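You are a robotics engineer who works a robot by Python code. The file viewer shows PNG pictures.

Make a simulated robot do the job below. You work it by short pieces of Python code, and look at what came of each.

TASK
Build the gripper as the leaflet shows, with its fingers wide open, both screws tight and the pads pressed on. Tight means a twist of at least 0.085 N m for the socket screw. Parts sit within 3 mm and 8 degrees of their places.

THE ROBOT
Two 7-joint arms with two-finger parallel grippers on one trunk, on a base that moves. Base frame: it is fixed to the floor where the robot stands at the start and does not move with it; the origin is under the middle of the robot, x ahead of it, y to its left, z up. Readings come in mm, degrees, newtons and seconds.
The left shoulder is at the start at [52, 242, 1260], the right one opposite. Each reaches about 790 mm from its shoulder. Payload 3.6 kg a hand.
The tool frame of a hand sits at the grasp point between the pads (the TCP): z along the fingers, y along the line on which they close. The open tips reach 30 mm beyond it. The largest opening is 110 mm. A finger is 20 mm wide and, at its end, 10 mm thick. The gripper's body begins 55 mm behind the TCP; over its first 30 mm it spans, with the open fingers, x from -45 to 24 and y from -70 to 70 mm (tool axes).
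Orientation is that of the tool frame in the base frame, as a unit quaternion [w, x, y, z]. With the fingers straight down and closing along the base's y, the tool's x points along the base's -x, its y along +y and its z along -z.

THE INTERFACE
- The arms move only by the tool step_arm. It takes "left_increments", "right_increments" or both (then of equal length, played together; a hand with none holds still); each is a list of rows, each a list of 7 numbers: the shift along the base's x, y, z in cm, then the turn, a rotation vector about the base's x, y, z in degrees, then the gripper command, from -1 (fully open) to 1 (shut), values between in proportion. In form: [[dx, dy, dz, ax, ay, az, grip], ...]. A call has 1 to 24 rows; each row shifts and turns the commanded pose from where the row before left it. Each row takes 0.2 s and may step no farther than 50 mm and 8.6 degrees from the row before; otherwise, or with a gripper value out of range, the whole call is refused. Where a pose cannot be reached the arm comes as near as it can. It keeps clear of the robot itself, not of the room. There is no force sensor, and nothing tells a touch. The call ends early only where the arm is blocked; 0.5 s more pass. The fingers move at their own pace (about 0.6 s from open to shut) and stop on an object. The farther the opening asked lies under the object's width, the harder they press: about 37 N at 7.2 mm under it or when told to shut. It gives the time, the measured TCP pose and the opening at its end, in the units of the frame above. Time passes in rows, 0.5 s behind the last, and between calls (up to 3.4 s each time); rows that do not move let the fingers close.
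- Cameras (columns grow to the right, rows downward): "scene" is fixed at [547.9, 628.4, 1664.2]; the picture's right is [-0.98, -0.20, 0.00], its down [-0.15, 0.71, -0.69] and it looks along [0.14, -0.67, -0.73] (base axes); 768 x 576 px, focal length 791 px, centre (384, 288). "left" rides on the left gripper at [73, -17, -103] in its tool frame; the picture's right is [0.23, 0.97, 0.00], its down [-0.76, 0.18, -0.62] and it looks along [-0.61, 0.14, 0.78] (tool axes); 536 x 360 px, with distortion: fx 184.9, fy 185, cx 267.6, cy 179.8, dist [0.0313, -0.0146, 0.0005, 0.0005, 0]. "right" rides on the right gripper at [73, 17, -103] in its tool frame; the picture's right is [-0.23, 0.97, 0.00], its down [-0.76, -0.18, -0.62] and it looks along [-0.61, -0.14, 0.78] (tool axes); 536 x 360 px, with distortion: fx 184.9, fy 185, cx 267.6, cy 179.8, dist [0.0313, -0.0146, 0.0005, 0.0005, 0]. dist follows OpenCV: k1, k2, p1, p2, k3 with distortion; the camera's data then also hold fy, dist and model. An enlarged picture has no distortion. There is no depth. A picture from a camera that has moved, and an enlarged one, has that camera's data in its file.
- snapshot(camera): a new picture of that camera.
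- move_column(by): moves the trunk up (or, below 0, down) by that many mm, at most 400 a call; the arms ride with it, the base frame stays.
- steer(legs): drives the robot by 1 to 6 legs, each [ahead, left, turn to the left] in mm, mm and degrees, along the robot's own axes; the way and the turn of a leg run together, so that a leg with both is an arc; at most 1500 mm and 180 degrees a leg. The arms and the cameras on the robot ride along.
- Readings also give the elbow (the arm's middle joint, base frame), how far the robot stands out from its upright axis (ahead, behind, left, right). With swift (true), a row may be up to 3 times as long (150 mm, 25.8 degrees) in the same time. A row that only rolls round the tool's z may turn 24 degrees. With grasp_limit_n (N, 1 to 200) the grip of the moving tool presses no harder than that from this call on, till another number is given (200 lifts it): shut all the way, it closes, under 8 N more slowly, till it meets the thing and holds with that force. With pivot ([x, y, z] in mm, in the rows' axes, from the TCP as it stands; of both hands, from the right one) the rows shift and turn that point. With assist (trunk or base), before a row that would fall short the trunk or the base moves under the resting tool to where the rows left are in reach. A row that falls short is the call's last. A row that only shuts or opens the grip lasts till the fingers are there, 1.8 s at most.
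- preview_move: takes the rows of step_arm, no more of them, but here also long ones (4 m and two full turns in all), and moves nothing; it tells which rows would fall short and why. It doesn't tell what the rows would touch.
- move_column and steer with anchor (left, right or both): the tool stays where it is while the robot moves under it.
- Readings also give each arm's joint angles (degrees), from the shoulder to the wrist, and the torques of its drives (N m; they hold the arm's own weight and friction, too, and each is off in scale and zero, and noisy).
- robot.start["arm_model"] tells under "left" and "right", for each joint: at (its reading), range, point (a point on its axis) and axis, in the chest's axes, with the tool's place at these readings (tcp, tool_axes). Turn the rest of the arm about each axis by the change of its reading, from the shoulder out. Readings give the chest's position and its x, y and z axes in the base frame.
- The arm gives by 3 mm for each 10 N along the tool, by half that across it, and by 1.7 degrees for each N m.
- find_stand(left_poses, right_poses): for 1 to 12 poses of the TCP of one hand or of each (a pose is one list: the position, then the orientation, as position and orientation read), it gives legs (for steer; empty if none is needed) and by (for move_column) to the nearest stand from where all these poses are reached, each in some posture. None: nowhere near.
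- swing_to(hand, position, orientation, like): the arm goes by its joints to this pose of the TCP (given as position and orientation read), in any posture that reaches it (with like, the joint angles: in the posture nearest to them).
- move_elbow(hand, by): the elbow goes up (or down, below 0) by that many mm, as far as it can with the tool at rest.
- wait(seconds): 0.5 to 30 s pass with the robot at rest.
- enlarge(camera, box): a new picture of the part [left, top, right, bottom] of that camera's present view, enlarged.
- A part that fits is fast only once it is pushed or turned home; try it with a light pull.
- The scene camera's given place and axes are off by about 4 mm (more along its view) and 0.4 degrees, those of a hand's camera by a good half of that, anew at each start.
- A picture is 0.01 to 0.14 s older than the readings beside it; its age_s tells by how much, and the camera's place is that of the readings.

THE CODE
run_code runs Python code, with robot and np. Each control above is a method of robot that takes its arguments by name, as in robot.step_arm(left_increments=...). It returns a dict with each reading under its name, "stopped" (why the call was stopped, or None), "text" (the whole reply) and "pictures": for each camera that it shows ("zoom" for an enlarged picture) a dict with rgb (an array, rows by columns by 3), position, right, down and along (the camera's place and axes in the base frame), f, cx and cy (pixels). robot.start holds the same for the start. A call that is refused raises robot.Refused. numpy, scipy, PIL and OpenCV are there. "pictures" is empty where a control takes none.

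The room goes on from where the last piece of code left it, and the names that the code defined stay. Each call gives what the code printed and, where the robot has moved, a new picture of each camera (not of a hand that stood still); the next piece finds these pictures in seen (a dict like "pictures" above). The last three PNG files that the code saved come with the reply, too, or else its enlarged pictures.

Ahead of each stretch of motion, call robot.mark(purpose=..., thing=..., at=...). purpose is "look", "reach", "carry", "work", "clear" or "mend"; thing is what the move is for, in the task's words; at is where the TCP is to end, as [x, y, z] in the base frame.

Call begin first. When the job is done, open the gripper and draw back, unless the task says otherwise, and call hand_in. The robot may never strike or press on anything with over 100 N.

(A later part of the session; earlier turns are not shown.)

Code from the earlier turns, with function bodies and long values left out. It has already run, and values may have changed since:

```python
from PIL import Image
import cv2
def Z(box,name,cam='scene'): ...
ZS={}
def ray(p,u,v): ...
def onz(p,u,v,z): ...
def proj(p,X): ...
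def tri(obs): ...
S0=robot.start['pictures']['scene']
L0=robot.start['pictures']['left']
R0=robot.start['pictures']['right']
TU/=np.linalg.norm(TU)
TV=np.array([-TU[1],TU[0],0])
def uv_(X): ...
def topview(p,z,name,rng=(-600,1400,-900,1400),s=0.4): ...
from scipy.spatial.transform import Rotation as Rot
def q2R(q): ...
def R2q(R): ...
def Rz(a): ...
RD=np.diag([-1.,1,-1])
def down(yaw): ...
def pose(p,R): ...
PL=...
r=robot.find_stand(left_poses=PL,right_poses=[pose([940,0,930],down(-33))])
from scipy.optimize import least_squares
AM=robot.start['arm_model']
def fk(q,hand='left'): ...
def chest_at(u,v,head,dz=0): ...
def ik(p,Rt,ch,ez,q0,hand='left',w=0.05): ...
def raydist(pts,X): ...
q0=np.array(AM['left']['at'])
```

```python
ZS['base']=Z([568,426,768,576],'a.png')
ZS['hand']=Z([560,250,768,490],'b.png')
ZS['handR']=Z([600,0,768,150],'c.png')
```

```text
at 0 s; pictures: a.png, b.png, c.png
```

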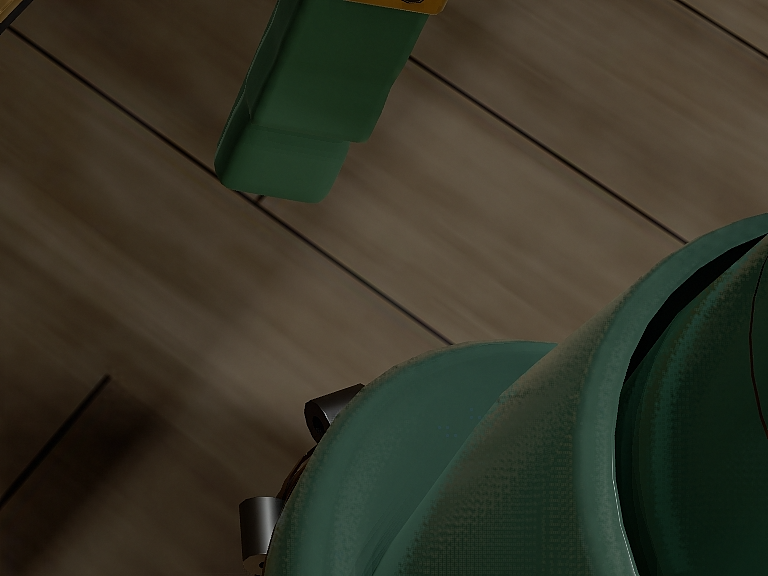

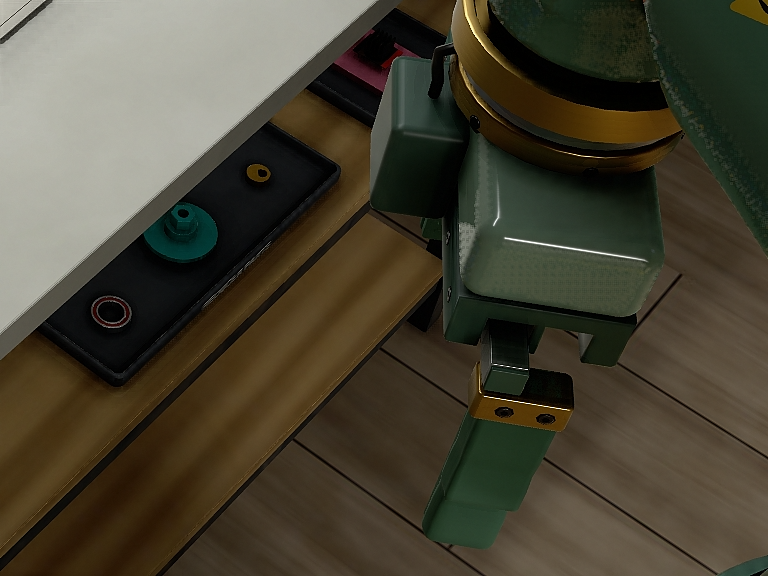

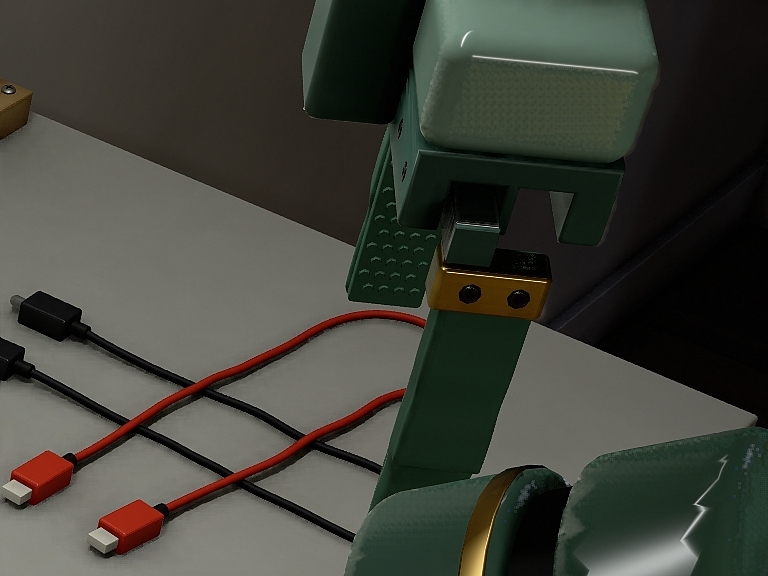

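```python
for p in (L0,R0):
  for z in (0,150,300):
    print(z,[onz(p,u,0,z)[:2].round(0).tolist() for u in (100,180,230,268,310,360,420)])
ZS['fl']=Z([140,0,400,100],'a.png','right')
ZS['fl2']=Z([140,0,400,100],'b.png','left')
for uv in [(583,480),(440,600),(388,510),(600,410),(520,455)]: print([uv_(onz(S0,*uv,z)).round(0) for z in (100,200)])
```

```text
0 [[419.0, -629.0], [332.0, -237.0], [276.0, 5.0], [233.0, 189.0], [185.0, 392.0], [129.0, 633.0], [59.0, 924.0]]
150 [[411.0, -530.0], [334.0, -184.0], [284.0, 30.0], [246.0, 192.0], [204.0, 371.0], [155.0, 585.0], [92.0, 841.0]]
300 [[403.0, -432.0], [336.0, -131.0], [293.0, 54.0], [260.0, 195.0], [223.0, 351.0], [180.0, 536.0], [126.0, 758.0]]
0 [[1.0, -917.0], [100.0, -512.0], [158.0, -261.0], [203.0, -69.0], [252.0, 142.0], [311.0, 393.0], [379.0, 696.0]]
150 [[37.0, -825.0], [125.0, -466.0], [177.0, -242.0], [216.0, -73.0], [260.0, 115.0], [312.0, 338.0], [372.0, 607.0]]
300 [[73.0, -733.0], [149.0, -419.0], [195.0, -224.0], [229.0, -76.0], [268.0, 88.0], [313.0, 282.0], [366.0, 518.0]]
[array([ 432., -112.,  100.]), array([411., -52., 200.])]
[array([474., 309., 100.]), array([451., 342., 200.])]
[array([684., 246., 100.]), array([647., 283., 200.])]
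[array([ 513., -293.,  100.]), array([ 487., -222.,  200.])]
[array([569., -62., 100.]), array([540.,  -6., 200.])]
at 0 s; pictures: a.png, b.png
```

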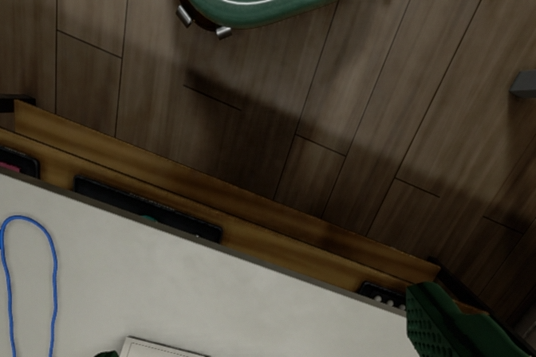

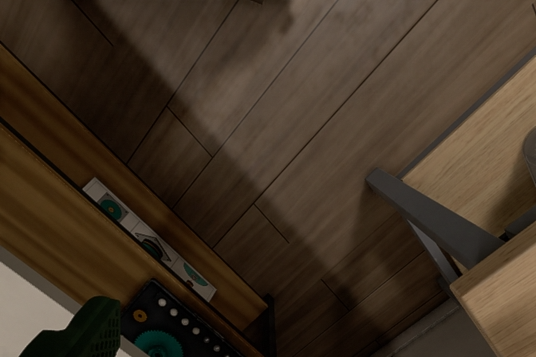

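```python
print(tri([(ZS['fl'],184,15),(ZS['base'],325,415)]),tri([(ZS['fl'],223,33),(ZS['base'],258,525)]))
for uv in [(195,0),(205,15),(225,25),(250,26),(290,16),(333,1)]: print([onz(ZS['fl'],*uv,z).round(0) for z in (150,250)])
X,e=tri([(ZS['fl'],440,266),(ZS['fl2'],268,308)]);print(X,uv_(X),e)
X,e=tri([(ZS['fl'],14,98),(ZS['hand'],369,212)]);print(X,uv_(X),e)
ZS['fl3']=Z([100,0,450,20],'a.png','right')
```

```text
(array([ 137.1, -242.8,   79.1]), [7.85, 7.85]) (array([ 183.1, -162.4,   96.8]), [2.97, 2.97])
[array([ 124., -202.,  150.]), array([ 141., -194.,  250.])]
[array([ 151., -189.,  150.]), array([ 165., -181.,  250.])]
[array([ 175., -151.,  150.]), array([ 187., -147.,  250.])]
[array([189., -98., 150.]), array([200., -98., 250.])]
[array([194., -10., 150.]), array([204., -17., 250.])]
[array([192.,  84., 150.]), array([203.,  68., 250.])]
[841.1 345.8 120.1] [509.5 753.3 120.1] [4.96, 4.96]
[ 233.8 -662.8  195.2] [ 561.4 -422.9  195.2] [48.38, 48.38]
at 0 s; pictures: a.png
```

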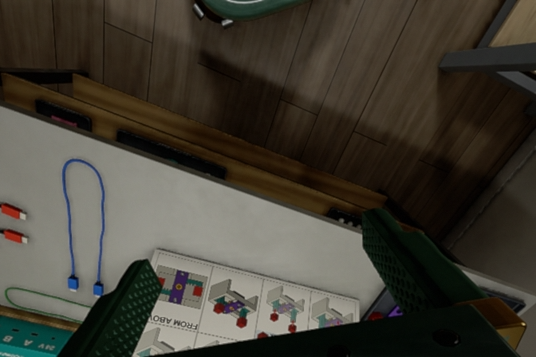

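```python
LC=748*TU+443*TV+[0,0,1120]
def segdist(pts,X):
    return min(np.linalg.norm(pts[i]*(1-t)+pts[i+1]*t-X) for i in range(1,6) for t in np.linspace(0,1,20))
for (u,v,h) in [(210,170,-45),(210,120,-48),(210,200,-38)]:
  for ez in (1150,1230,1300):
    ch=chest_at(u,v,h)
    for n,p in dict(fr=[994,25,935],post=[946,7,945],scr=[963,235,900],gear=[720,146,895]).items():
        q,e,pts=ik(np.array(p,float),down(-33),ch,ez,np.array([70,40,-60,60,110,-100,50.]))
        print(u,v,h,ez,n,q.round(0),round(e,1),uv_(pts[3]).round(0),round(raydist(pts,np.array(p)-[0,0,30])),round(segdist(pts,LC)))
```

```text
210 170 -45 1150 fr [  57.   53.  -48.   59.  100. -106.   44.] 0.0 [ 527.  592. 1150.] 43 137
210 170 -45 1150 post [  53.   58.  -48.   76.  103. -108.   57.] 0.0 [ 507.  612. 1150.] 14 93
210 170 -45 1150 scr [  4.  70.  -3.  72. 101. -96.  24.] 0.0 [ 394.  676. 1150.] 46 297
210 170 -45 1150 gear [ 113.  100. -147.  132.   80.  -75.   74.] 0.2 [ 345.  704. 1225.] 16 244
210 170 -45 1230 fr [  89.   57. -109.   59.  123.  -80.   35.] 0.0 [ 546.  598. 1230.] 76 140
210 170 -45 1230 post [  87.   62. -102.   76.  115.  -84.   50.] 0.0 [ 526.  619. 1230.] 35 93
210 170 -45 1230 scr [ 67.  84. -93.  71. 117. -71.  17.] 0.0 [ 423.  685. 1230.] 64 297
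210 170 -45 1230 gear [ 109.   99. -144.  132.   80.  -74.   74.] 0.0 [ 349.  704. 1230.] 18 244
210 170 -45 1300 fr [ 106.   49. -147.   59.  144.  -64.   24.] 0.1 [ 568.  572. 1277.] 126 138
210 170 -45 1300 post [ 113.   53. -147.   76.  132.  -62.   38.] 0.0 [ 553.  588. 1298.] 108 93
210 170 -45 1300 scr [ 112.   81. -147.   71.  125.  -62.   12.] 0.0 [ 440.  679. 1255.] 85 297
210 170 -45 1300 gear [-21. 103. -26. 132.  73. -52.  81.] 0.0 [ 419.  685. 1300.] 95 244
210 120 -48 1150 fr [  51.   58.  -37.   54.   98. -106.   35.] 0.0 [ 527.  549. 1150.] 70 129
210 120 -48 1150 post [  42.   63.  -35.   74.  103. -108.   49.] 0.0 [ 499.  573. 1150.] 38 93
210 120 -48 1150 scr [ -1.  69.   7.  59. 101. -96.  12.] 0.0 [ 411.  618. 1150.] 77 296
210 120 -48 1150 gear [ 127.  126. -145.  127.   87.  -96.   57.] 0.0 [ 258.  625. 1150.] 28 244
210 120 -48 1230 fr [  88.   63. -110.   54.  126.  -80.   26.] 0.0 [ 545.  556. 1230.] 100 134
210 120 -48 1230 post [ 84.  71. -99.  74. 116. -84.  42.] 0.0 [ 516.  583. 1230.] 64 93
210 120 -48 1230 scr [ 61.  86. -91.  59. 127. -70.   3.] 0.0 [ 440.  627. 1230.] 99 296
210 120 -48 1230 gear [ 101.  112. -133.  127.   84.  -74.   58.] 0.0 [ 305.  650. 1230.] 11 244
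210 120 -48 1300 fr [ 105.   57. -147.   54.  146.  -67.   16.] 0.1 [ 565.  536. 1268.] 138 132
210 120 -48 1300 post [ 114.   63. -147.   74.  131.  -65.   32.] 0.0 [ 541.  561. 1288.] 116 93
210 120 -48 1300 scr [ 108.   83. -147.   59.  135.  -63.   -2.] 0.0 [ 454.  623. 1248.] 112 294
210 120 -48 1300 gear [ 41. 104. -87. 127.  79. -52.  62.] 0.0 [ 372.  645. 1300.] 73 244
210 200 -38 1150 fr [  66.   39.  -55.   52.   97. -106.   45.] 0.0 [ 527.  596. 1150.] 40 137
210 200 -38 1150 post [  64.   45.  -60.   70.  102. -108.   59.] 0.0 [ 510.  620. 1150.] 8 93
210 200 -38 1150 scr [ 34.  67. -35.  73. 101. -96.  31.] 0.0 [ 390.  708. 1150.] 28 297
210 200 -38 1150 gear [  3.  72. -28. 130.  86. -96.  81.] 0.0 [ 326.  725. 1150.] 40 244
210 200 -38 1230 fr [  91.   41. -114.   52.  128.  -79.   35.] 0.0 [ 546.  600. 1230.] 75 140
210 200 -38 1230 post [  90.   47. -106.   70.  117.  -83.   51.] 0.0 [ 529.  626. 1230.] 30 93
210 200 -38 1230 scr [  86.   73. -111.   73.  116.  -71.   24.] 0.0 [ 419.  715. 1230.] 48 297
210 200 -38 1230 gear [  84.   79. -118.  130.   81.  -74.   84.] 0.0 [ 383.  730. 1230.] 27 244
210 200 -38 1300 fr [ 102.   34. -147.   52.  152.  -66.   24.] 0.1 [ 563.  573. 1269.] 120 137
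210 200 -38 1300 post [ 109.   36. -147.   70.  140.  -61.   37.] 0.0 [ 553.  586. 1300.] 109 93
210 200 -38 1300 scr [ 108.   66. -147.   73.  128.  -58.   16.] 0.0 [ 445.  702. 1268.] 82 297
210 200 -38 1300 gear [ 109.   74. -147.  130.   79.  -65.   86.] 0.1 [ 408.  722. 1260.] 54 244
at 0 s; pictures: none, as the robot has not moved
```

```python
ZS['frame6']=Z([92,282,220,392],'b.png')
ZS['pad2']=Z([140,360,220,430],'c.png')
robot.mark(purpose='reach',thing='first finger rack (drive up to the bench)',at=[712,-163,1182])
r=robot.steer(legs=[[246,92,-47]]);print(r['text'])
```

```text
t: 3.7
left_position: [712.3, -173.9, 1183.4]
left_orientation: [0.0, 0.406, 0.914, 0.0]
left_opening: 110.0
left_joint angles: [109.4, 51.2, -86.6, 111.4, 147.4, -124.6, 105.3]
left_joint torques: [13.23, 0.07, 8.21, -2.11, 0.04, -0.04, -0.01]
left_elbow: [779.6, 102.3, 1316.1]
right_position: [437.0, -385.8, 1233.4]
right_orientation: [0.0, 0.405, 0.914, 0.0]
right_opening: 110.0
right_joint angles: [125.6, 32.6, -96.1, 108.0, -99.4, 112.8, -142.4]
right_joint torques: [12.01, -1.52, 6.56, -3.2, 0.01, -0.08, -0.01]
right_elbow: [167.0, -491.6, 1401.7]
trunk travel left (down, up): [-375.0, 388.0]
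robot x, y, heading: [259.1, -17.3, -47.9]
stands out: [477.0, 314.0, 532.0, 447.0]
chest position: [279.7, -39.7, 1262.3]
chest axes: [[0.6677, -0.7391, -0.0887], [0.7421, 0.6703, -0.0001], [0.0596, -0.0658, 0.9961]]
at 4 s; pictures: scene, right, left, b.png, c.png
```

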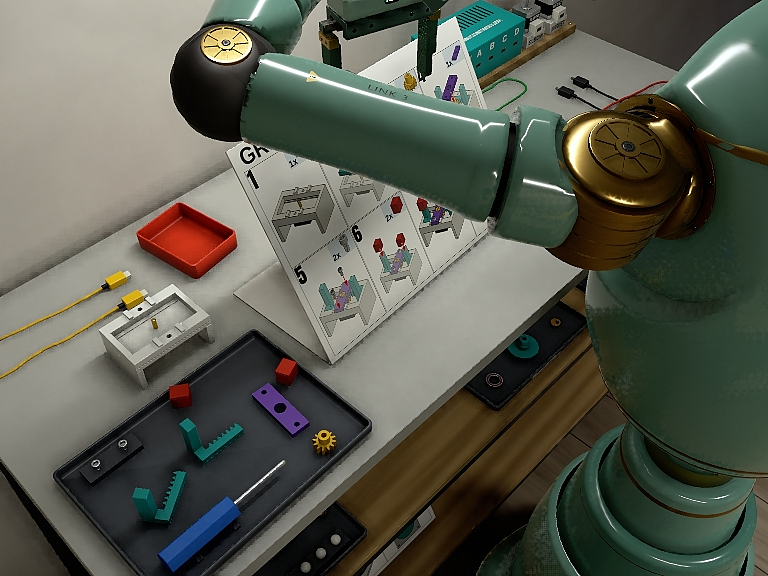

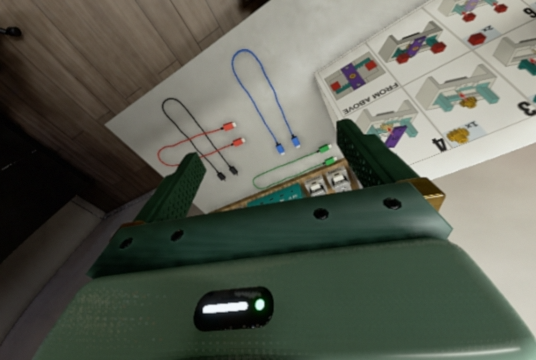

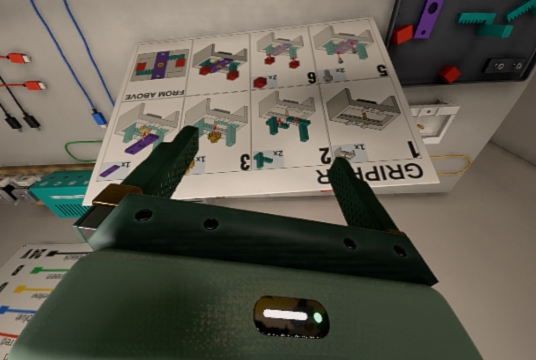

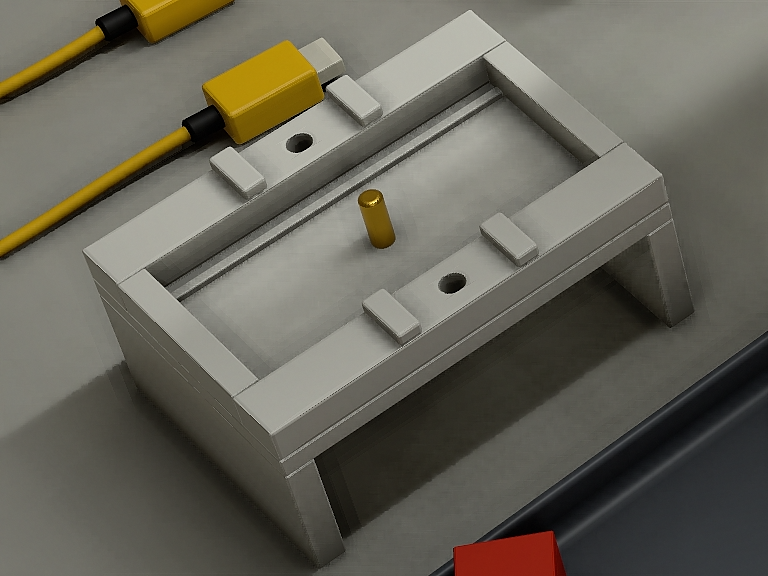

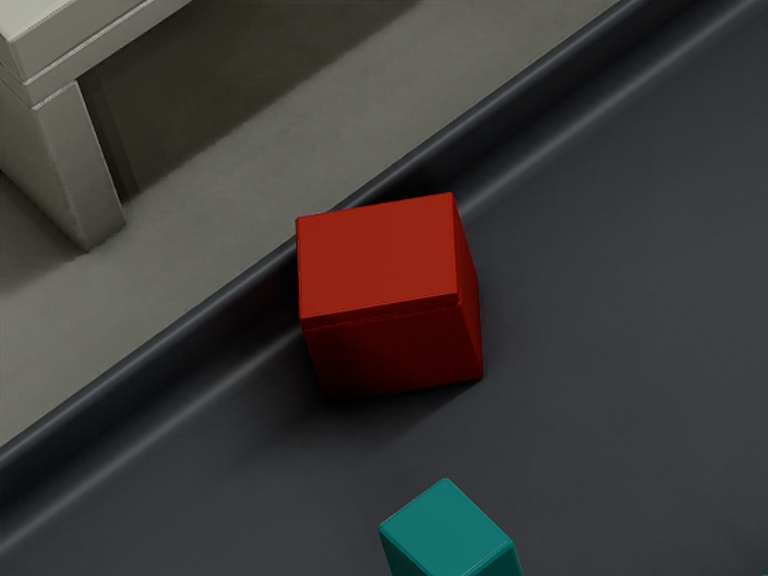

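```python
import pickle
ZS['A_frame']=Z([390,90,480,150],'a.png','left')
ZS['A_racks']=Z([446,0,536,60],'b.png','left')
ZS['A_screws']=Z([436,35,536,100],'c.png','left')
ZS['A_bar']=robot.enlarge(camera='left',box=[380,0,470,60])['pictures']['zoom']
ZS['A_above']=robot.enlarge(camera='left',box=[115,40,205,100])['pictures']['zoom']
print({k:v for k,v in ZS['A_frame'].items() if k!='rgb'})
```

```text
{'position': array([ 649.9, -131. , 1284. ]), 'right': array([0.6, 0.8, 0. ]), 'down': array([ 0.6, -0.4,  0.6]), 'along': array([ 0.5, -0.4, -0.8]), 'f': 1115.3, 'cx': -726.7, 'cy': 534.3, 'age_s': 0.113}
at 4 s; pictures: a.png, b.png, c.png
```

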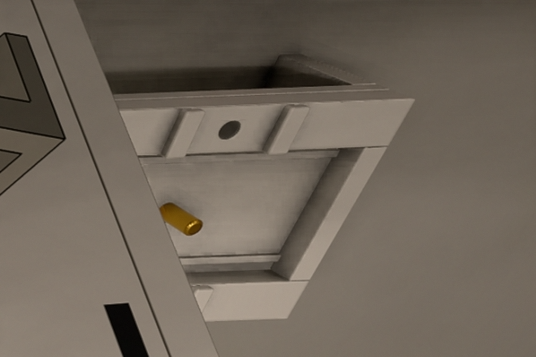

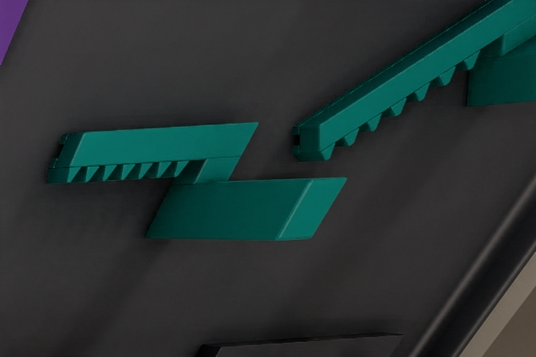

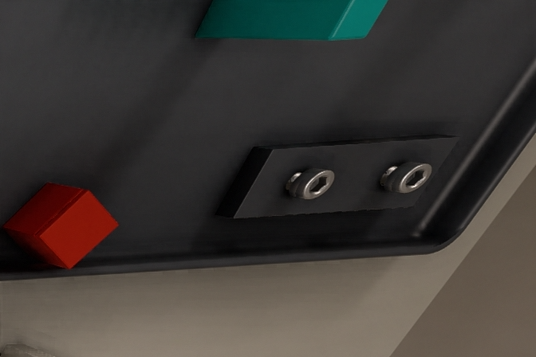

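```python
np.set_printoptions(precision=2,suppress=True)
F=ZS['frame6']
for n,o in dict(hole=[(F,452,283),(ZS['A_frame'],229,130)],pin=[(F,371,198),(ZS['A_frame'],194,226)],nl=[(F,272,436),(ZS['A_frame'],414,99)],fl=[(F,83,251),(ZS['A_frame'],289,319)],
  s1=[(ZS['screws'],441,205),(ZS['A_screws'],319,184)],s2=[(ZS['screws'],245,348),(ZS['A_screws'],415,177)],post1=[(ZS['racks'],373,88),(ZS['A_racks'],311,209)],
  pad2=[(ZS['pad2'],378,258),(ZS['A_screws'],78,229)]).items(): print(n,tri(o))
def up(p,name,s=2,gamma=1.0):
    im=cv2.resize(p['rgb'],None,fx=s,fy=s,interpolation=cv2.INTER_CUBIC)
    if gamma!=1: im=(255*(im/255.)**gamma).astype('u1')
    Image.fromarray(im).save(name)
up(ZS['A_above'],'a.png');up(ZS['A_bar'],'b.png');up(ZS['A_racks'],'c.png',2,0.6)
```

```text
hole (array([939.86,  62.32, 903.21]), [0.31, 0.31])
pin (array([966.59,  45.1 , 908.5 ]), [0.35, 0.35])
nl (array([962.93, 114.09, 903.54]), [0.51, 0.51])
fl (array([1030.71,   71.12,  904.23]), [1.05, 1.05])
s1 (array([944.51, 203.59, 873.95]), [0.05, 0.05])
s2 (array([963.25, 234.46, 874.18]), [0.32, 0.32])
post1 (array([865.91, 184.57, 908.1 ]), [0.43, 0.43])
pad2 (array([907.11, 122.48, 876.47]), [0.19, 0.19])
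at 4 s; pictures: a.png, b.png, c.png
```

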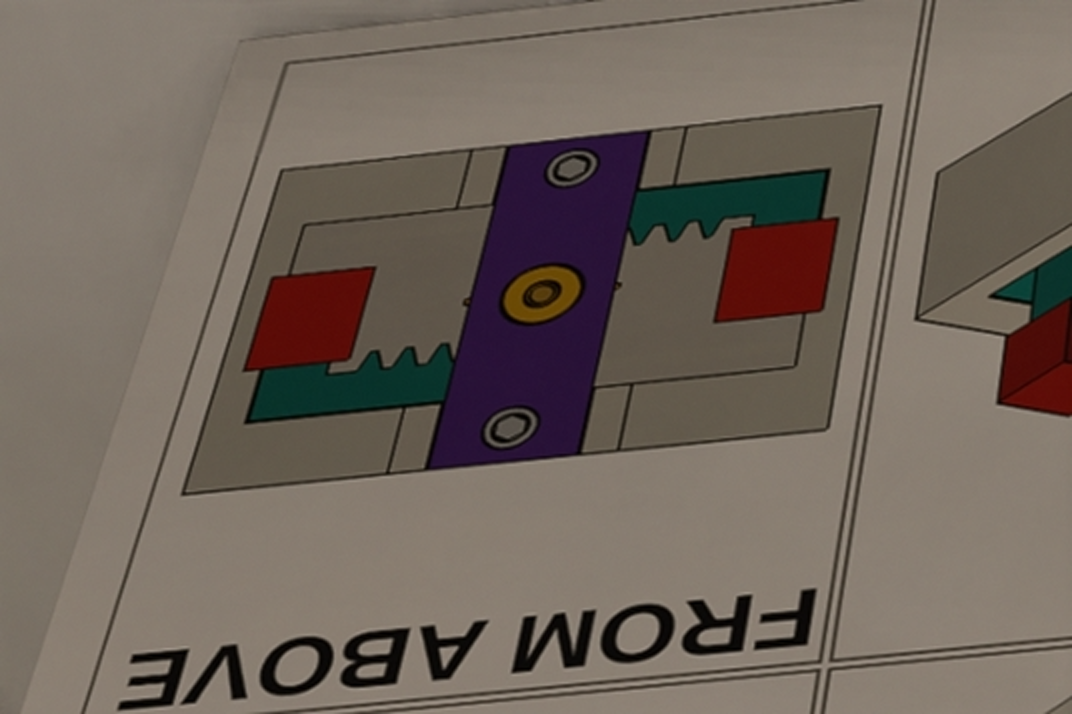

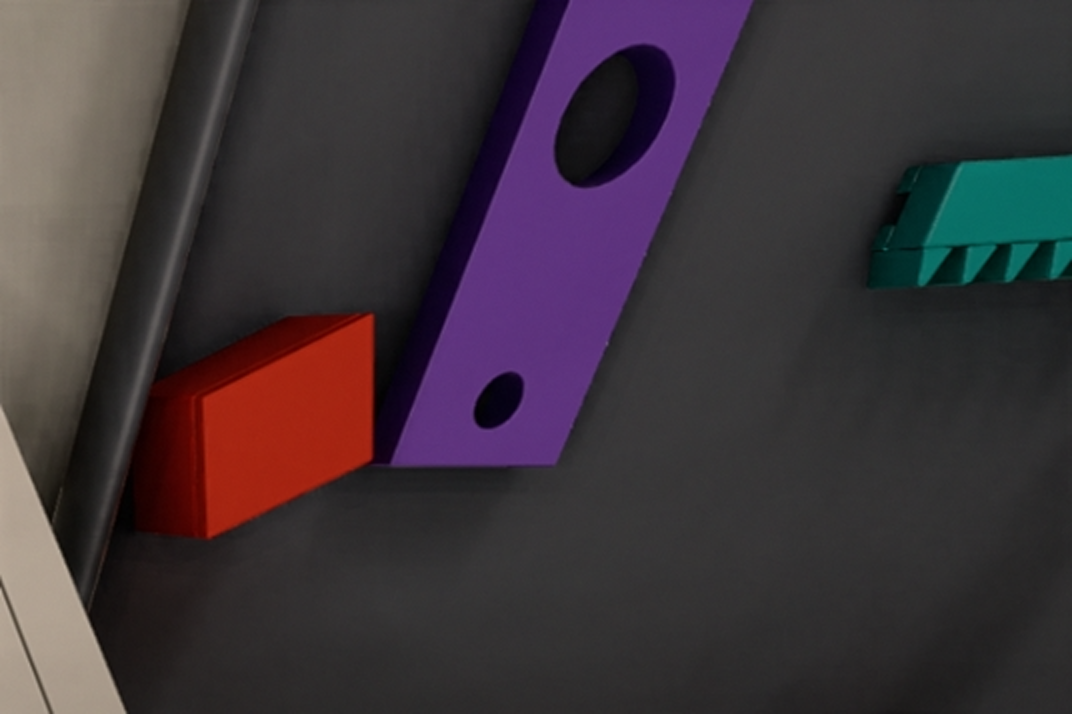

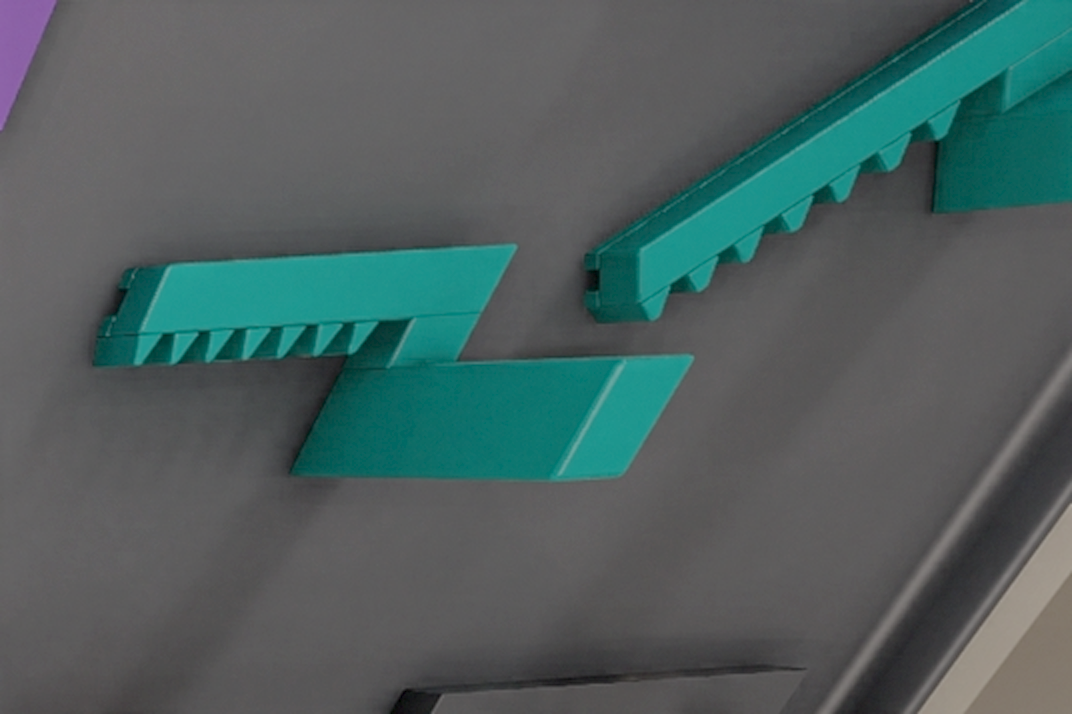

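```python
zf=903.5
C=np.array([onz(F,*uv,zf) for uv in [(272,436),(664,176),(471,9),(83,251)]]);print(C,[np.linalg.norm(C[i]-C[(i+1)%4]) for i in range(4)],C.mean(0))
d=(C[1]-C[0])+(C[2]-C[3]);print(np.degrees(np.arctan2(d[1],d[0])));d=(C[3]-C[0])+(C[2]-C[1]);print(np.degrees(np.arctan2(d[1],d[0])))
def ortho(p,O,ang,z,rx,ry,s=10,grid=5,gamma=1.0):
    # view from above: x to the right (heading ang), y up
    xs=np.arange(rx[0],rx[1],1/s);ys=np.arange(ry[1],ry[0],-1/s)
    X,Y=np.meshgrid(xs,ys);R=Rz(ang)
    P=np.stack([X,Y,0*X],-1).reshape(-1,3)@R.T+[O[0],O[1],z]
    q=proj(p,P).reshape(X.shape+(2,)).astype('f4')
    im=cv2.remap(p['rgb'],q[...,0],q[...,1],cv2.INTER_CUBIC)
    im=(255*(im/255.)**gamma).astype('u1')
    return gridon(im,rx,ry,s,grid)
def gridon(im,rx,ry,s,grid):
    if not grid: return im
    ov=im.copy()
    for x in np.arange(np.ceil(rx[0]/grid)*grid,rx[1],grid):
        c=int(round((x-rx[0])*s));cv2.line(ov,(c,0),(c,im.shape[0]),(0,200,255),1)
    for y in np.arange(np.ceil(ry[0]/grid)*grid,ry[1],grid):
        c=int(round((ry[1]-y)*s));cv2.line(ov,(0,c),(im.shape[1],c),(0,200,255),1)
    im=cv2.addWeighted(im,0.7,ov,0.3,0)
    for x in np.arange(np.ceil(rx[0]/grid)*grid,rx[1],grid): cv2.putText(im,'%g'%x,(int((x-rx[0])*s)+1,10),0,0.35,(255,255,0))
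    for y in np.arange(np.ceil(ry[0]/grid)*grid,ry[1],grid): cv2.putText(im,'%g'%y,(0,int((ry[1]-y)*s)-1),0,0.35,(255,255,0))
    return im
def save(im,n): Image.fromarray(im).save(n)
save(ortho(F,C.mean(0),-122.9,zf,(-62,62),(-46,46)),'a.png')
src=(np.float32([[881,105],[281,170],[183,494],[829,429]])+0.5)/2-0.5
dst=np.float32([[-56,-40],[56,-40],[56,40],[-56,40]]);dst=np.stack([(dst[:,0]+62)*10,(46-dst[:,1])*10],1)
im=cv2.warpPerspective(ZS['A_above']['rgb'],cv2.getPerspectiveTransform(src.astype('f4'),dst.astype('f4')),(1240,920),flags=cv2.INTER_CUBIC)
save(gridon((255*(im/255.)**0.6).astype('u1'),(-62,62),(-46,46),10,5),'b.png')
```

```text
[[ 962.38  114.34  903.5 ]
 [ 901.77   20.28  903.5 ]
 [ 969.4   -23.15  903.5 ]
 [1029.97   71.31  903.5 ]] [np.float64(111.89882158386563), np.float64(80.3703950729771), np.float64(112.20836841742262), np.float64(80.12645798416622)] [965.88  45.69 903.5 ]
-122.734074447761
-32.59669331307396
at 4 s; pictures: a.png, b.png
```

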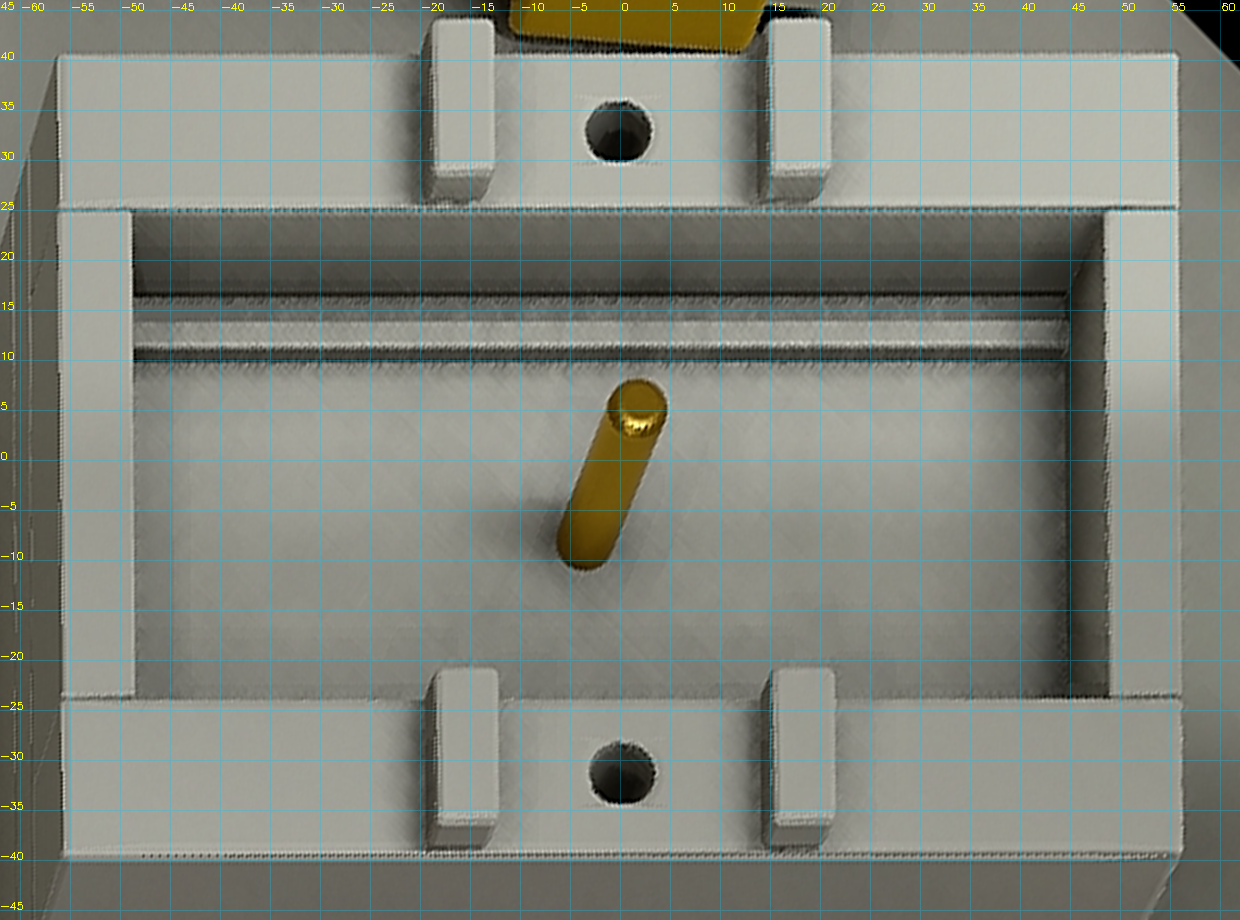

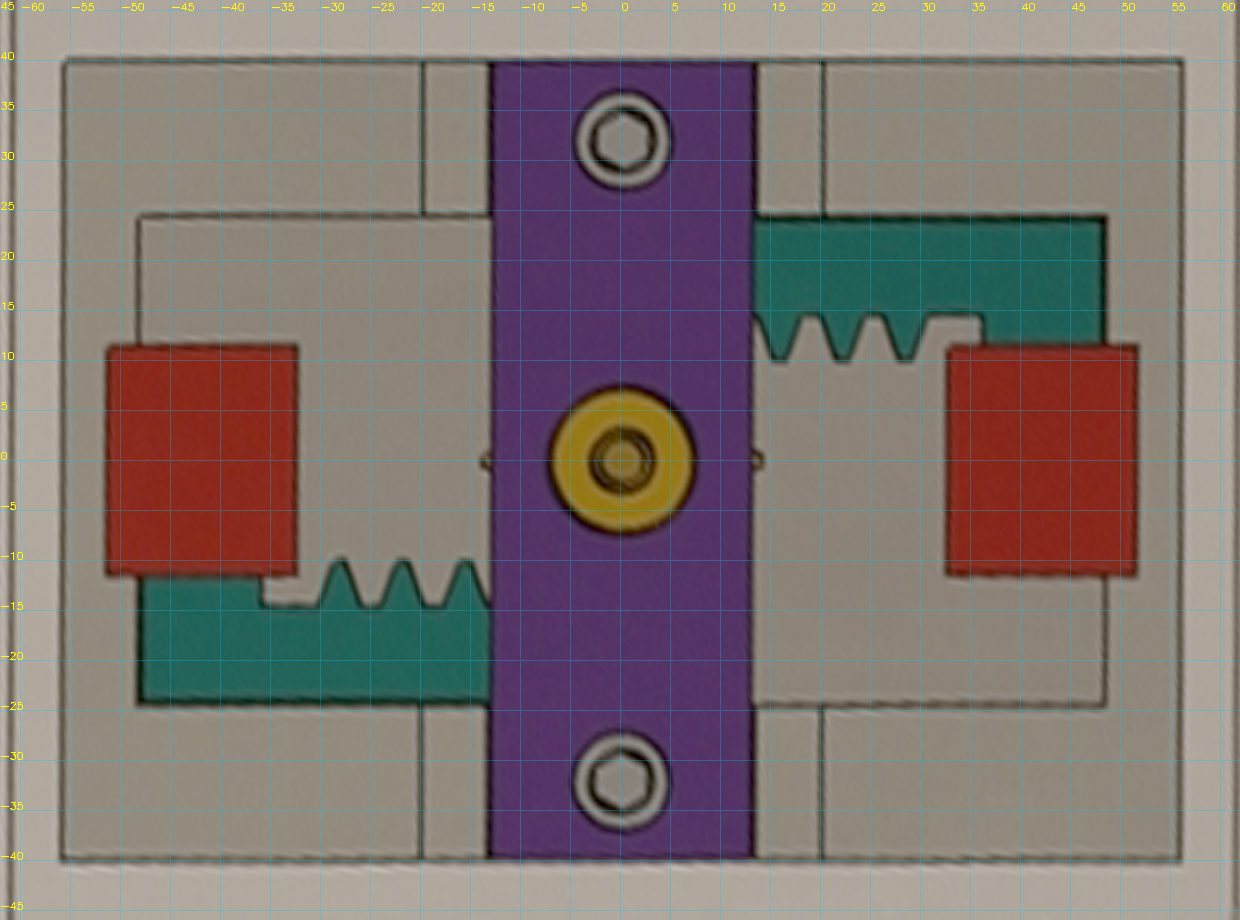

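```python
FO=C.mean(0)+Rz(-122.7)@[0,0.6,0];FA=-122.6
p=ZS['racks']
save(np.hstack([ortho(p,(866,184.6),-122.7,908,(-15,15),(-30,15),s=14,gamma=0.7),ortho(p,(866,184.6),-122.7,867.5,(-12,62),(-30,15),s=14,gamma=0.7)]),'a.png')
c2=onz(p,167,392,908);print(c2)
save(np.hstack([ortho(p,c2,-85,908,(-15,15),(-30,15),s=14,gamma=0.7),ortho(p,c2,-85,867.5,(-12,62),(-30,15),s=14,gamma=0.7)]),'b.png')
p=ZS['A_racks']
save(np.hstack([ortho(p,(866,184.6),-122.7,908,(-15,15),(-30,15),s=14,gamma=0.7),ortho(p,(866,184.6),-122.7,867.5,(-12,62),(-30,15),s=14,gamma=0.7)]),'c.png')
```

```text
[882.84 275.03 908.  ]
at 4 s; pictures: a.png, b.png, c.png
```

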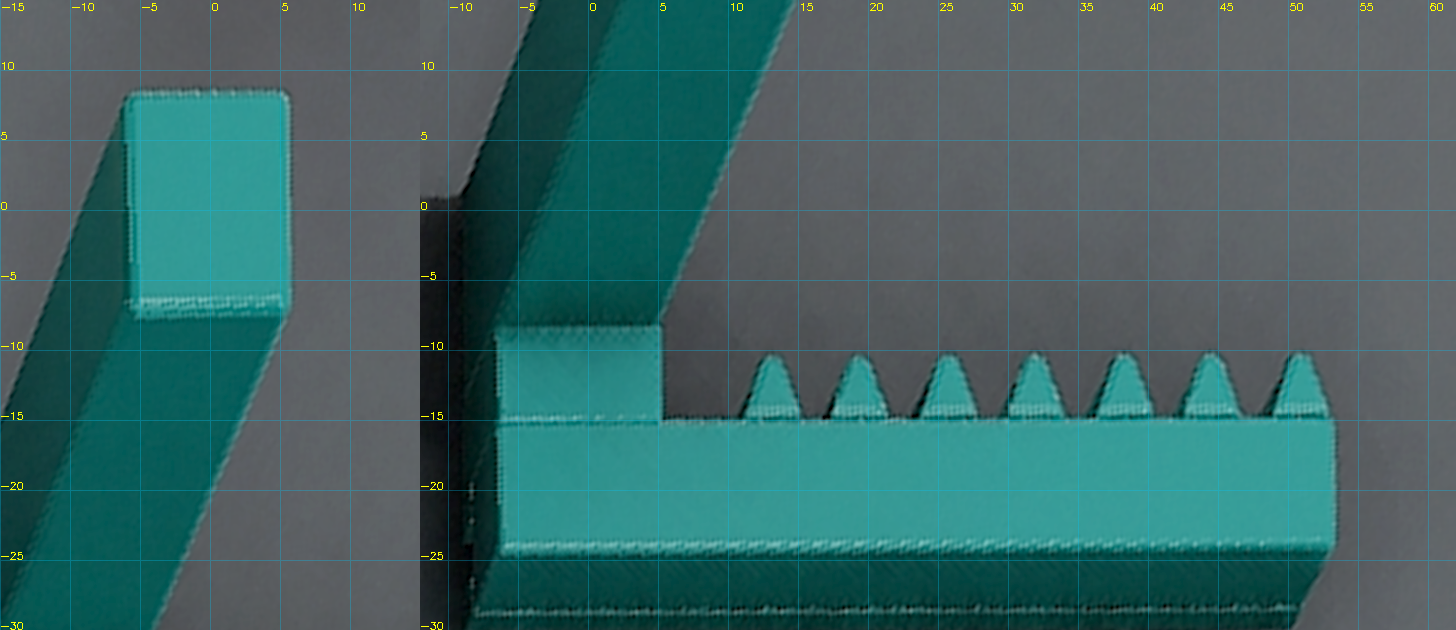

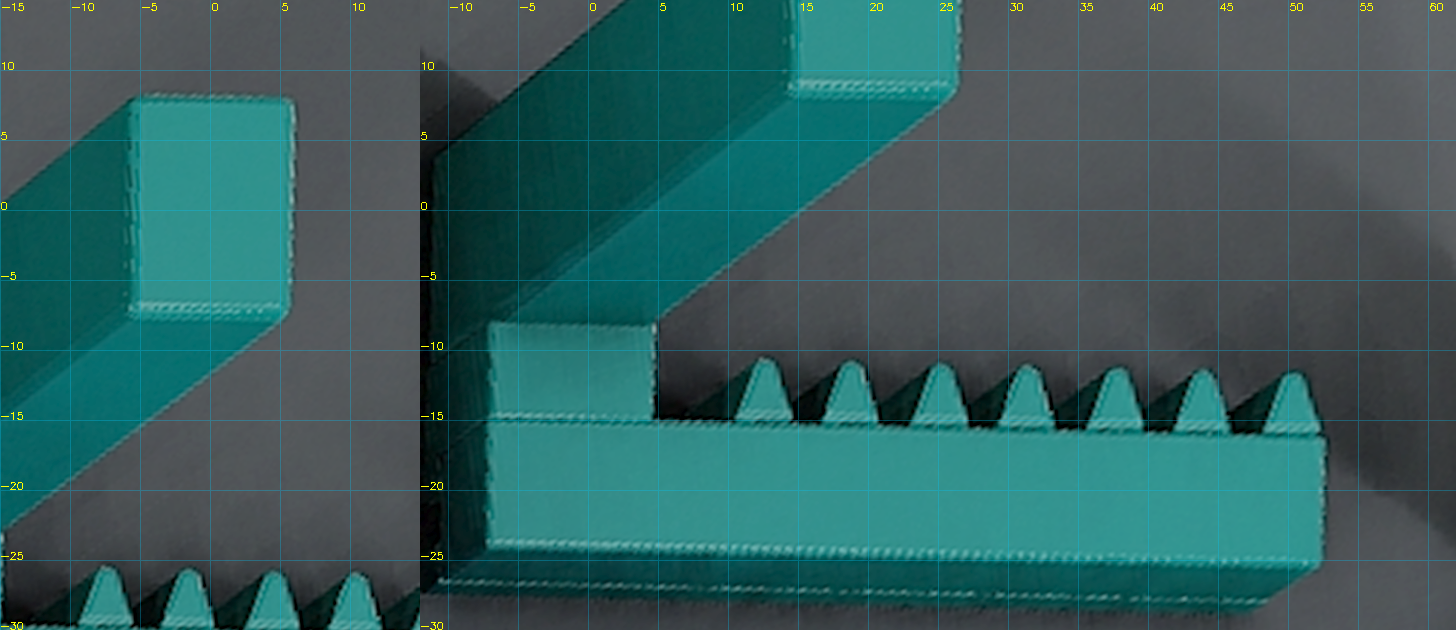

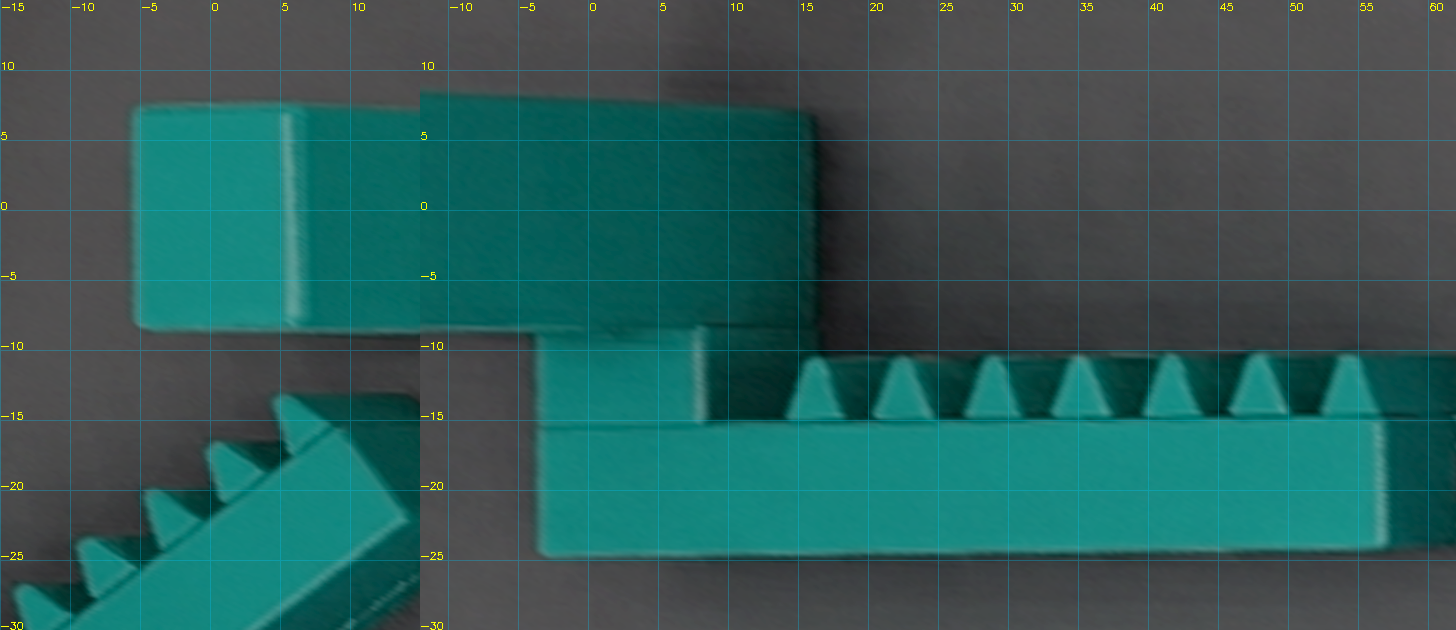

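```python
from scipy.interpolate import PchipInterpolator
ST=dict(p=np.array(r['left_position'],float),R=q2R(r['left_orientation']),w=110.,last=r)
LOG=[]
def G(w): return float(np.clip(1-2*w/110.,-1,1))
def yaw_of(R): return np.degrees(np.arctan2(-R[1,0],-R[0,0]))
ST['yaw']=yaw_of(ST['R']);ST['R']=down(ST['yaw'])
def send(rows,**k):
    for i in range(0,len(rows),24):
        r=robot.step_arm(left_increments=[[float(x) for x in q] for q in rows[i:i+24]],**k);ST['last']=r;LOG.append(r)
        if r['stopped']: print('STOPPED',r['stopped']);break
    return r
def rep(r=None):
    r=r or ST['last'];R=q2R(r['left_orientation'])
    print('t',r['t'],'pos',np.array(r['left_position']),'err',np.array(r['left_position'])-ST['p'],'rot err',np.degrees(Rot.from_matrix(R@ST['R'].T).as_rotvec()),'open',r['left_opening'],'\n q',r['left_joint angles'],'tq',r['left_joint torques'],'elbow',uv_(np.array(r['left_elbow'])).round(0))
def plan(wps,w=None,v=35.,wv=7.5,n=None,wspan=(0,1),ease=True):
    # wps: [x,y,z,yaw]; a smooth path from the commanded pose; v, wv: top step per row
    P=np.array([list(ST['p'])+[ST['yaw']]]+[list(q) for q in wps],float)
    seg=np.maximum(np.linalg.norm(np.diff(P[:,:3],axis=0),axis=1)/v,np.abs(np.diff(P[:,3]))/wv)+1e-6
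    s=np.r_[0,np.cumsum(seg)];f=PchipInterpolator(s,P)
    n=n or max(1,int(np.ceil(s[-1]*(1.2 if ease else 1))))
    while True:
        t=np.linspace(0,1,n+1)
        if ease and n>2:
            vel=np.minimum(1,np.minimum(np.arange(n)+0.7,n-np.arange(n)-0.4)/2.0);t=np.r_[0,np.cumsum(vel)]/vel.sum()
        Q=f(t*s[-1]);D=np.diff(Q,axis=0)
        pure=np.linalg.norm(D[:,:3],axis=1).max()<1e-9
        if np.linalg.norm(D[:,:3],axis=1).max()<=49 and np.abs(D[:,3]).max()<=(23.9 if pure else 8.5): break
        n+=1
    w0=ST['w'];w=w0 if w is None else w
    a=np.clip((np.arange(1,n+1)/n-wspan[0])/(wspan[1]-wspan[0]),0,1)
    return [[*(D[i,:3]/10),0,0,D[i,3],G(w0+(w-w0)*a[i])] for i in range(n)],P[-1],w
def go(wps,w=None,k={},**kw):
    rows,E,w=plan(wps,w,**kw)
    r=send(rows,**k);ST['p']=E[:3].copy();ST['R']=Rz(E[3]-ST['yaw'])@ST['R'];ST['yaw']=E[3];ST['w']=w;rep();return r
def grip(w,**k):
    ST['w']=w;r=send([[0,0,0,0,0,0,G(w)]],**k);rep();return r
def UV(u,v,z): return list(u*TU+v*TV+[0,0,z])
wps=[UV(645,520,1150)+[15],[866,184.6,965,57.6]]
rows,E,w=plan(wps,36,v=42,wv=8)
print(len(rows),robot.preview_move(left_increments=[[float(x) for x in q] for q in rows])['text'])
```

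```text
16 every row is in reach
at 4 s; pictures: scene
```

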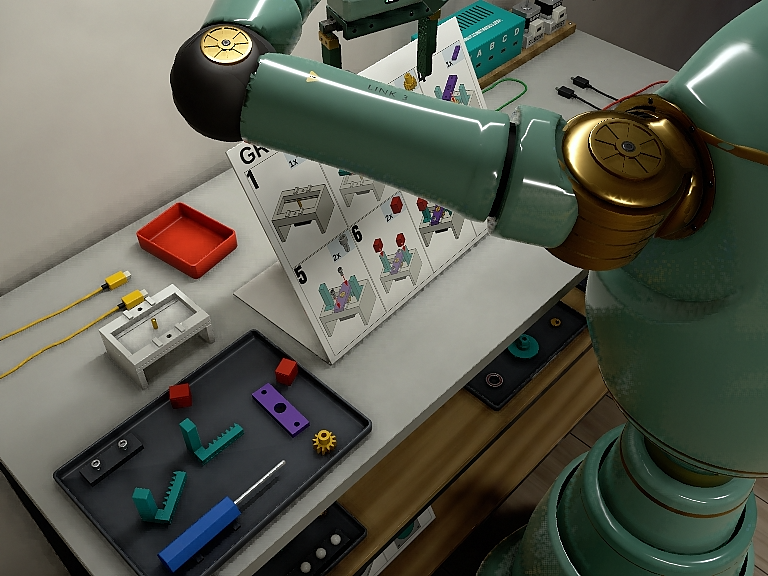

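```python
robot.mark(purpose='reach',thing='first finger rack',at=[866,184.6,913])
r=go(wps,36,v=42,wv=8);print(r['text'])
```

```text
t 7.5 pos [864.1 183.8 965. ] err [-1.9 -0.8  0. ] rot err [-0.09 -0.31  0.04] open 35.8 
 q [117.8, 110.9, -123.9, 104.8, 107.8, -95.7, 131.7] tq [2.81, -4.51, 8.72, 0.24, 0.06, -0.15, 0.01] elbow [ 334.  658. 1211.]
t: 7.5
left_position: [864.1, 183.8, 965.0]
left_orientation: [0.002, -0.482, 0.876, -0.002]
left_opening: 35.8
left_joint angles: [117.8, 110.9, -123.9, 104.8, 107.8, -95.7, 131.7]
left_joint torques: [2.81, -4.51, 8.72, 0.24, 0.06, -0.15, 0.01]
left_elbow: [642.7, 363.7, 1211.2]
right_position: [437.4, -386.0, 1233.0]
right_orientation: [0.0, 0.405, 0.914, 0.0]
right_opening: 110.0
right_joint angles: [125.7, 32.6, -96.4, 108.0, -99.1, 112.5, -142.4]
right_joint torques: [12.41, -1.01, 7.12, -3.39, 0.07, -0.05, -0.05]
right_elbow: [168.0, -494.5, 1402.0]
left joints allow a turn about the tool's z of: [310.0, -40.0]
trunk travel left (down, up): [-375.0, 388.0]
robot x, y, heading: [258.9, -17.2, -47.9]
stands out: [454.0, 314.0, 642.0, 447.0]
chest position: [279.9, -40.0, 1262.6]
chest axes: [[0.6679, -0.7389, -0.089], [0.7418, 0.6706, -0.0002], [0.0598, -0.0659, 0.996]]
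at 8 s; pictures: scene, left
```

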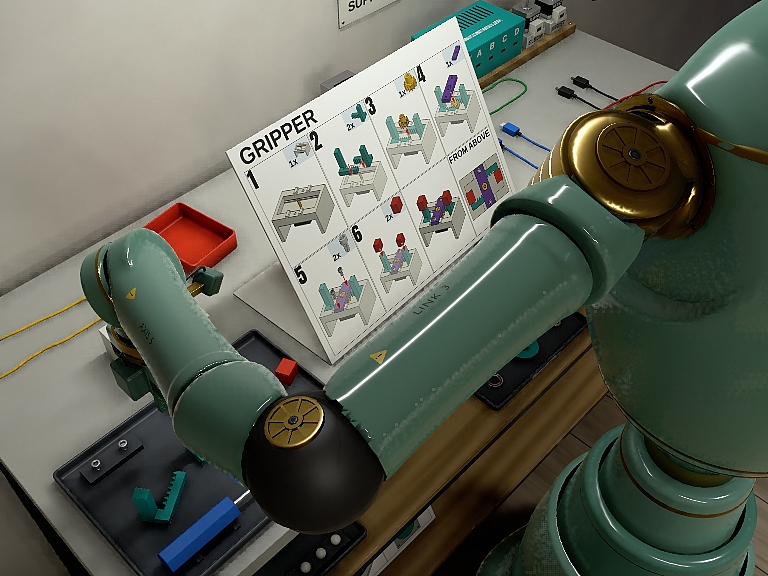

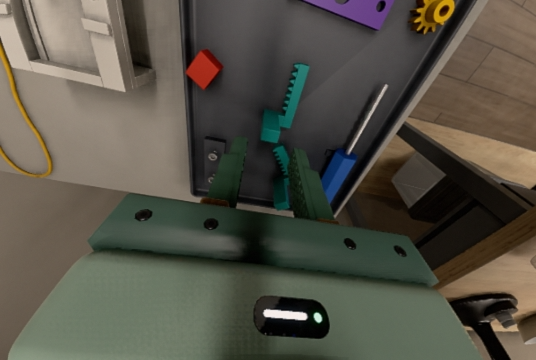

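```python
def look(X,half=45,cam='left',name=None,s=2,gamma=0.75):
    base=robot.snapshot(camera=cam)['pictures'][cam] if cam=='left' else S0
    u,v=proj(base,X)[0];Hh,Ww=base['rgb'].shape[:2];hv=half*Hh/Ww
    u=np.clip(u,half,Ww-half);v=np.clip(v,hv,Hh-hv)
    p=robot.enlarge(camera=cam,box=[int(u-half),int(v-hv),int(u+half),int(v+hv)])['pictures']['zoom']
    r=ST['last'];p['tcp']=np.array(r['left_position'],float);p['Rt']=q2R(r['left_orientation']);p['cam']=cam;p['t']=r['t'];p['cmd']=(ST['p'].copy(),ST['R'].copy())
    if name: up(p,name,s if cam=='left' else 1,gamma)
    return p
ZS['B_rack']=look([858,165,885],68,name='a.png')
ZS['B_frame']=look([966,60,903],80,name='b.png')
ZS['B_tips']=look([864,184,935],60,name='c.png')
ZS['B_screws']=look([954,219,874],45);ZS['B_gear']=look([720,146,877],45);ZS['B_pad']=look([907,122,877],45);ZS['B_bar']=look([775,118,864],60)
np.set_printoptions(precision=4);print({k:v for k,v in ZS['B_rack'].items() if k!='rgb'});np.set_printoptions(precision=2)
```

```text
{'position': array([ 839.2,  115.7, 1068.2]), 'right': array([-0.9443,  0.3289, -0.003 ]), 'down': array([0.2553, 0.7386, 0.6238]), 'along': array([ 0.2073,  0.5883, -0.7815]), 'f': 732.3, 'cx': 274.3, 'cy': 481.9, 'age_s': 0.104, 'tcp': array([864.1, 183.8, 965. ]), 'Rt': array([[-0.5352, -0.8447,  0.0054],
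       [-0.8447,  0.5352, -0.0016],
       [-0.0016, -0.0054, -1.    ]]), 'cam': 'left', 't': 7.5, 'cmd': (array([866. , 184.6, 965. ]), array([[-0.5358, -0.8443,  0.    ],
       [-0.8443,  0.5358,  0.    ],
       [ 0.    ,  0.    , -1.    ]]))}
at 8 s; pictures: a.png, b.png, c.png
```

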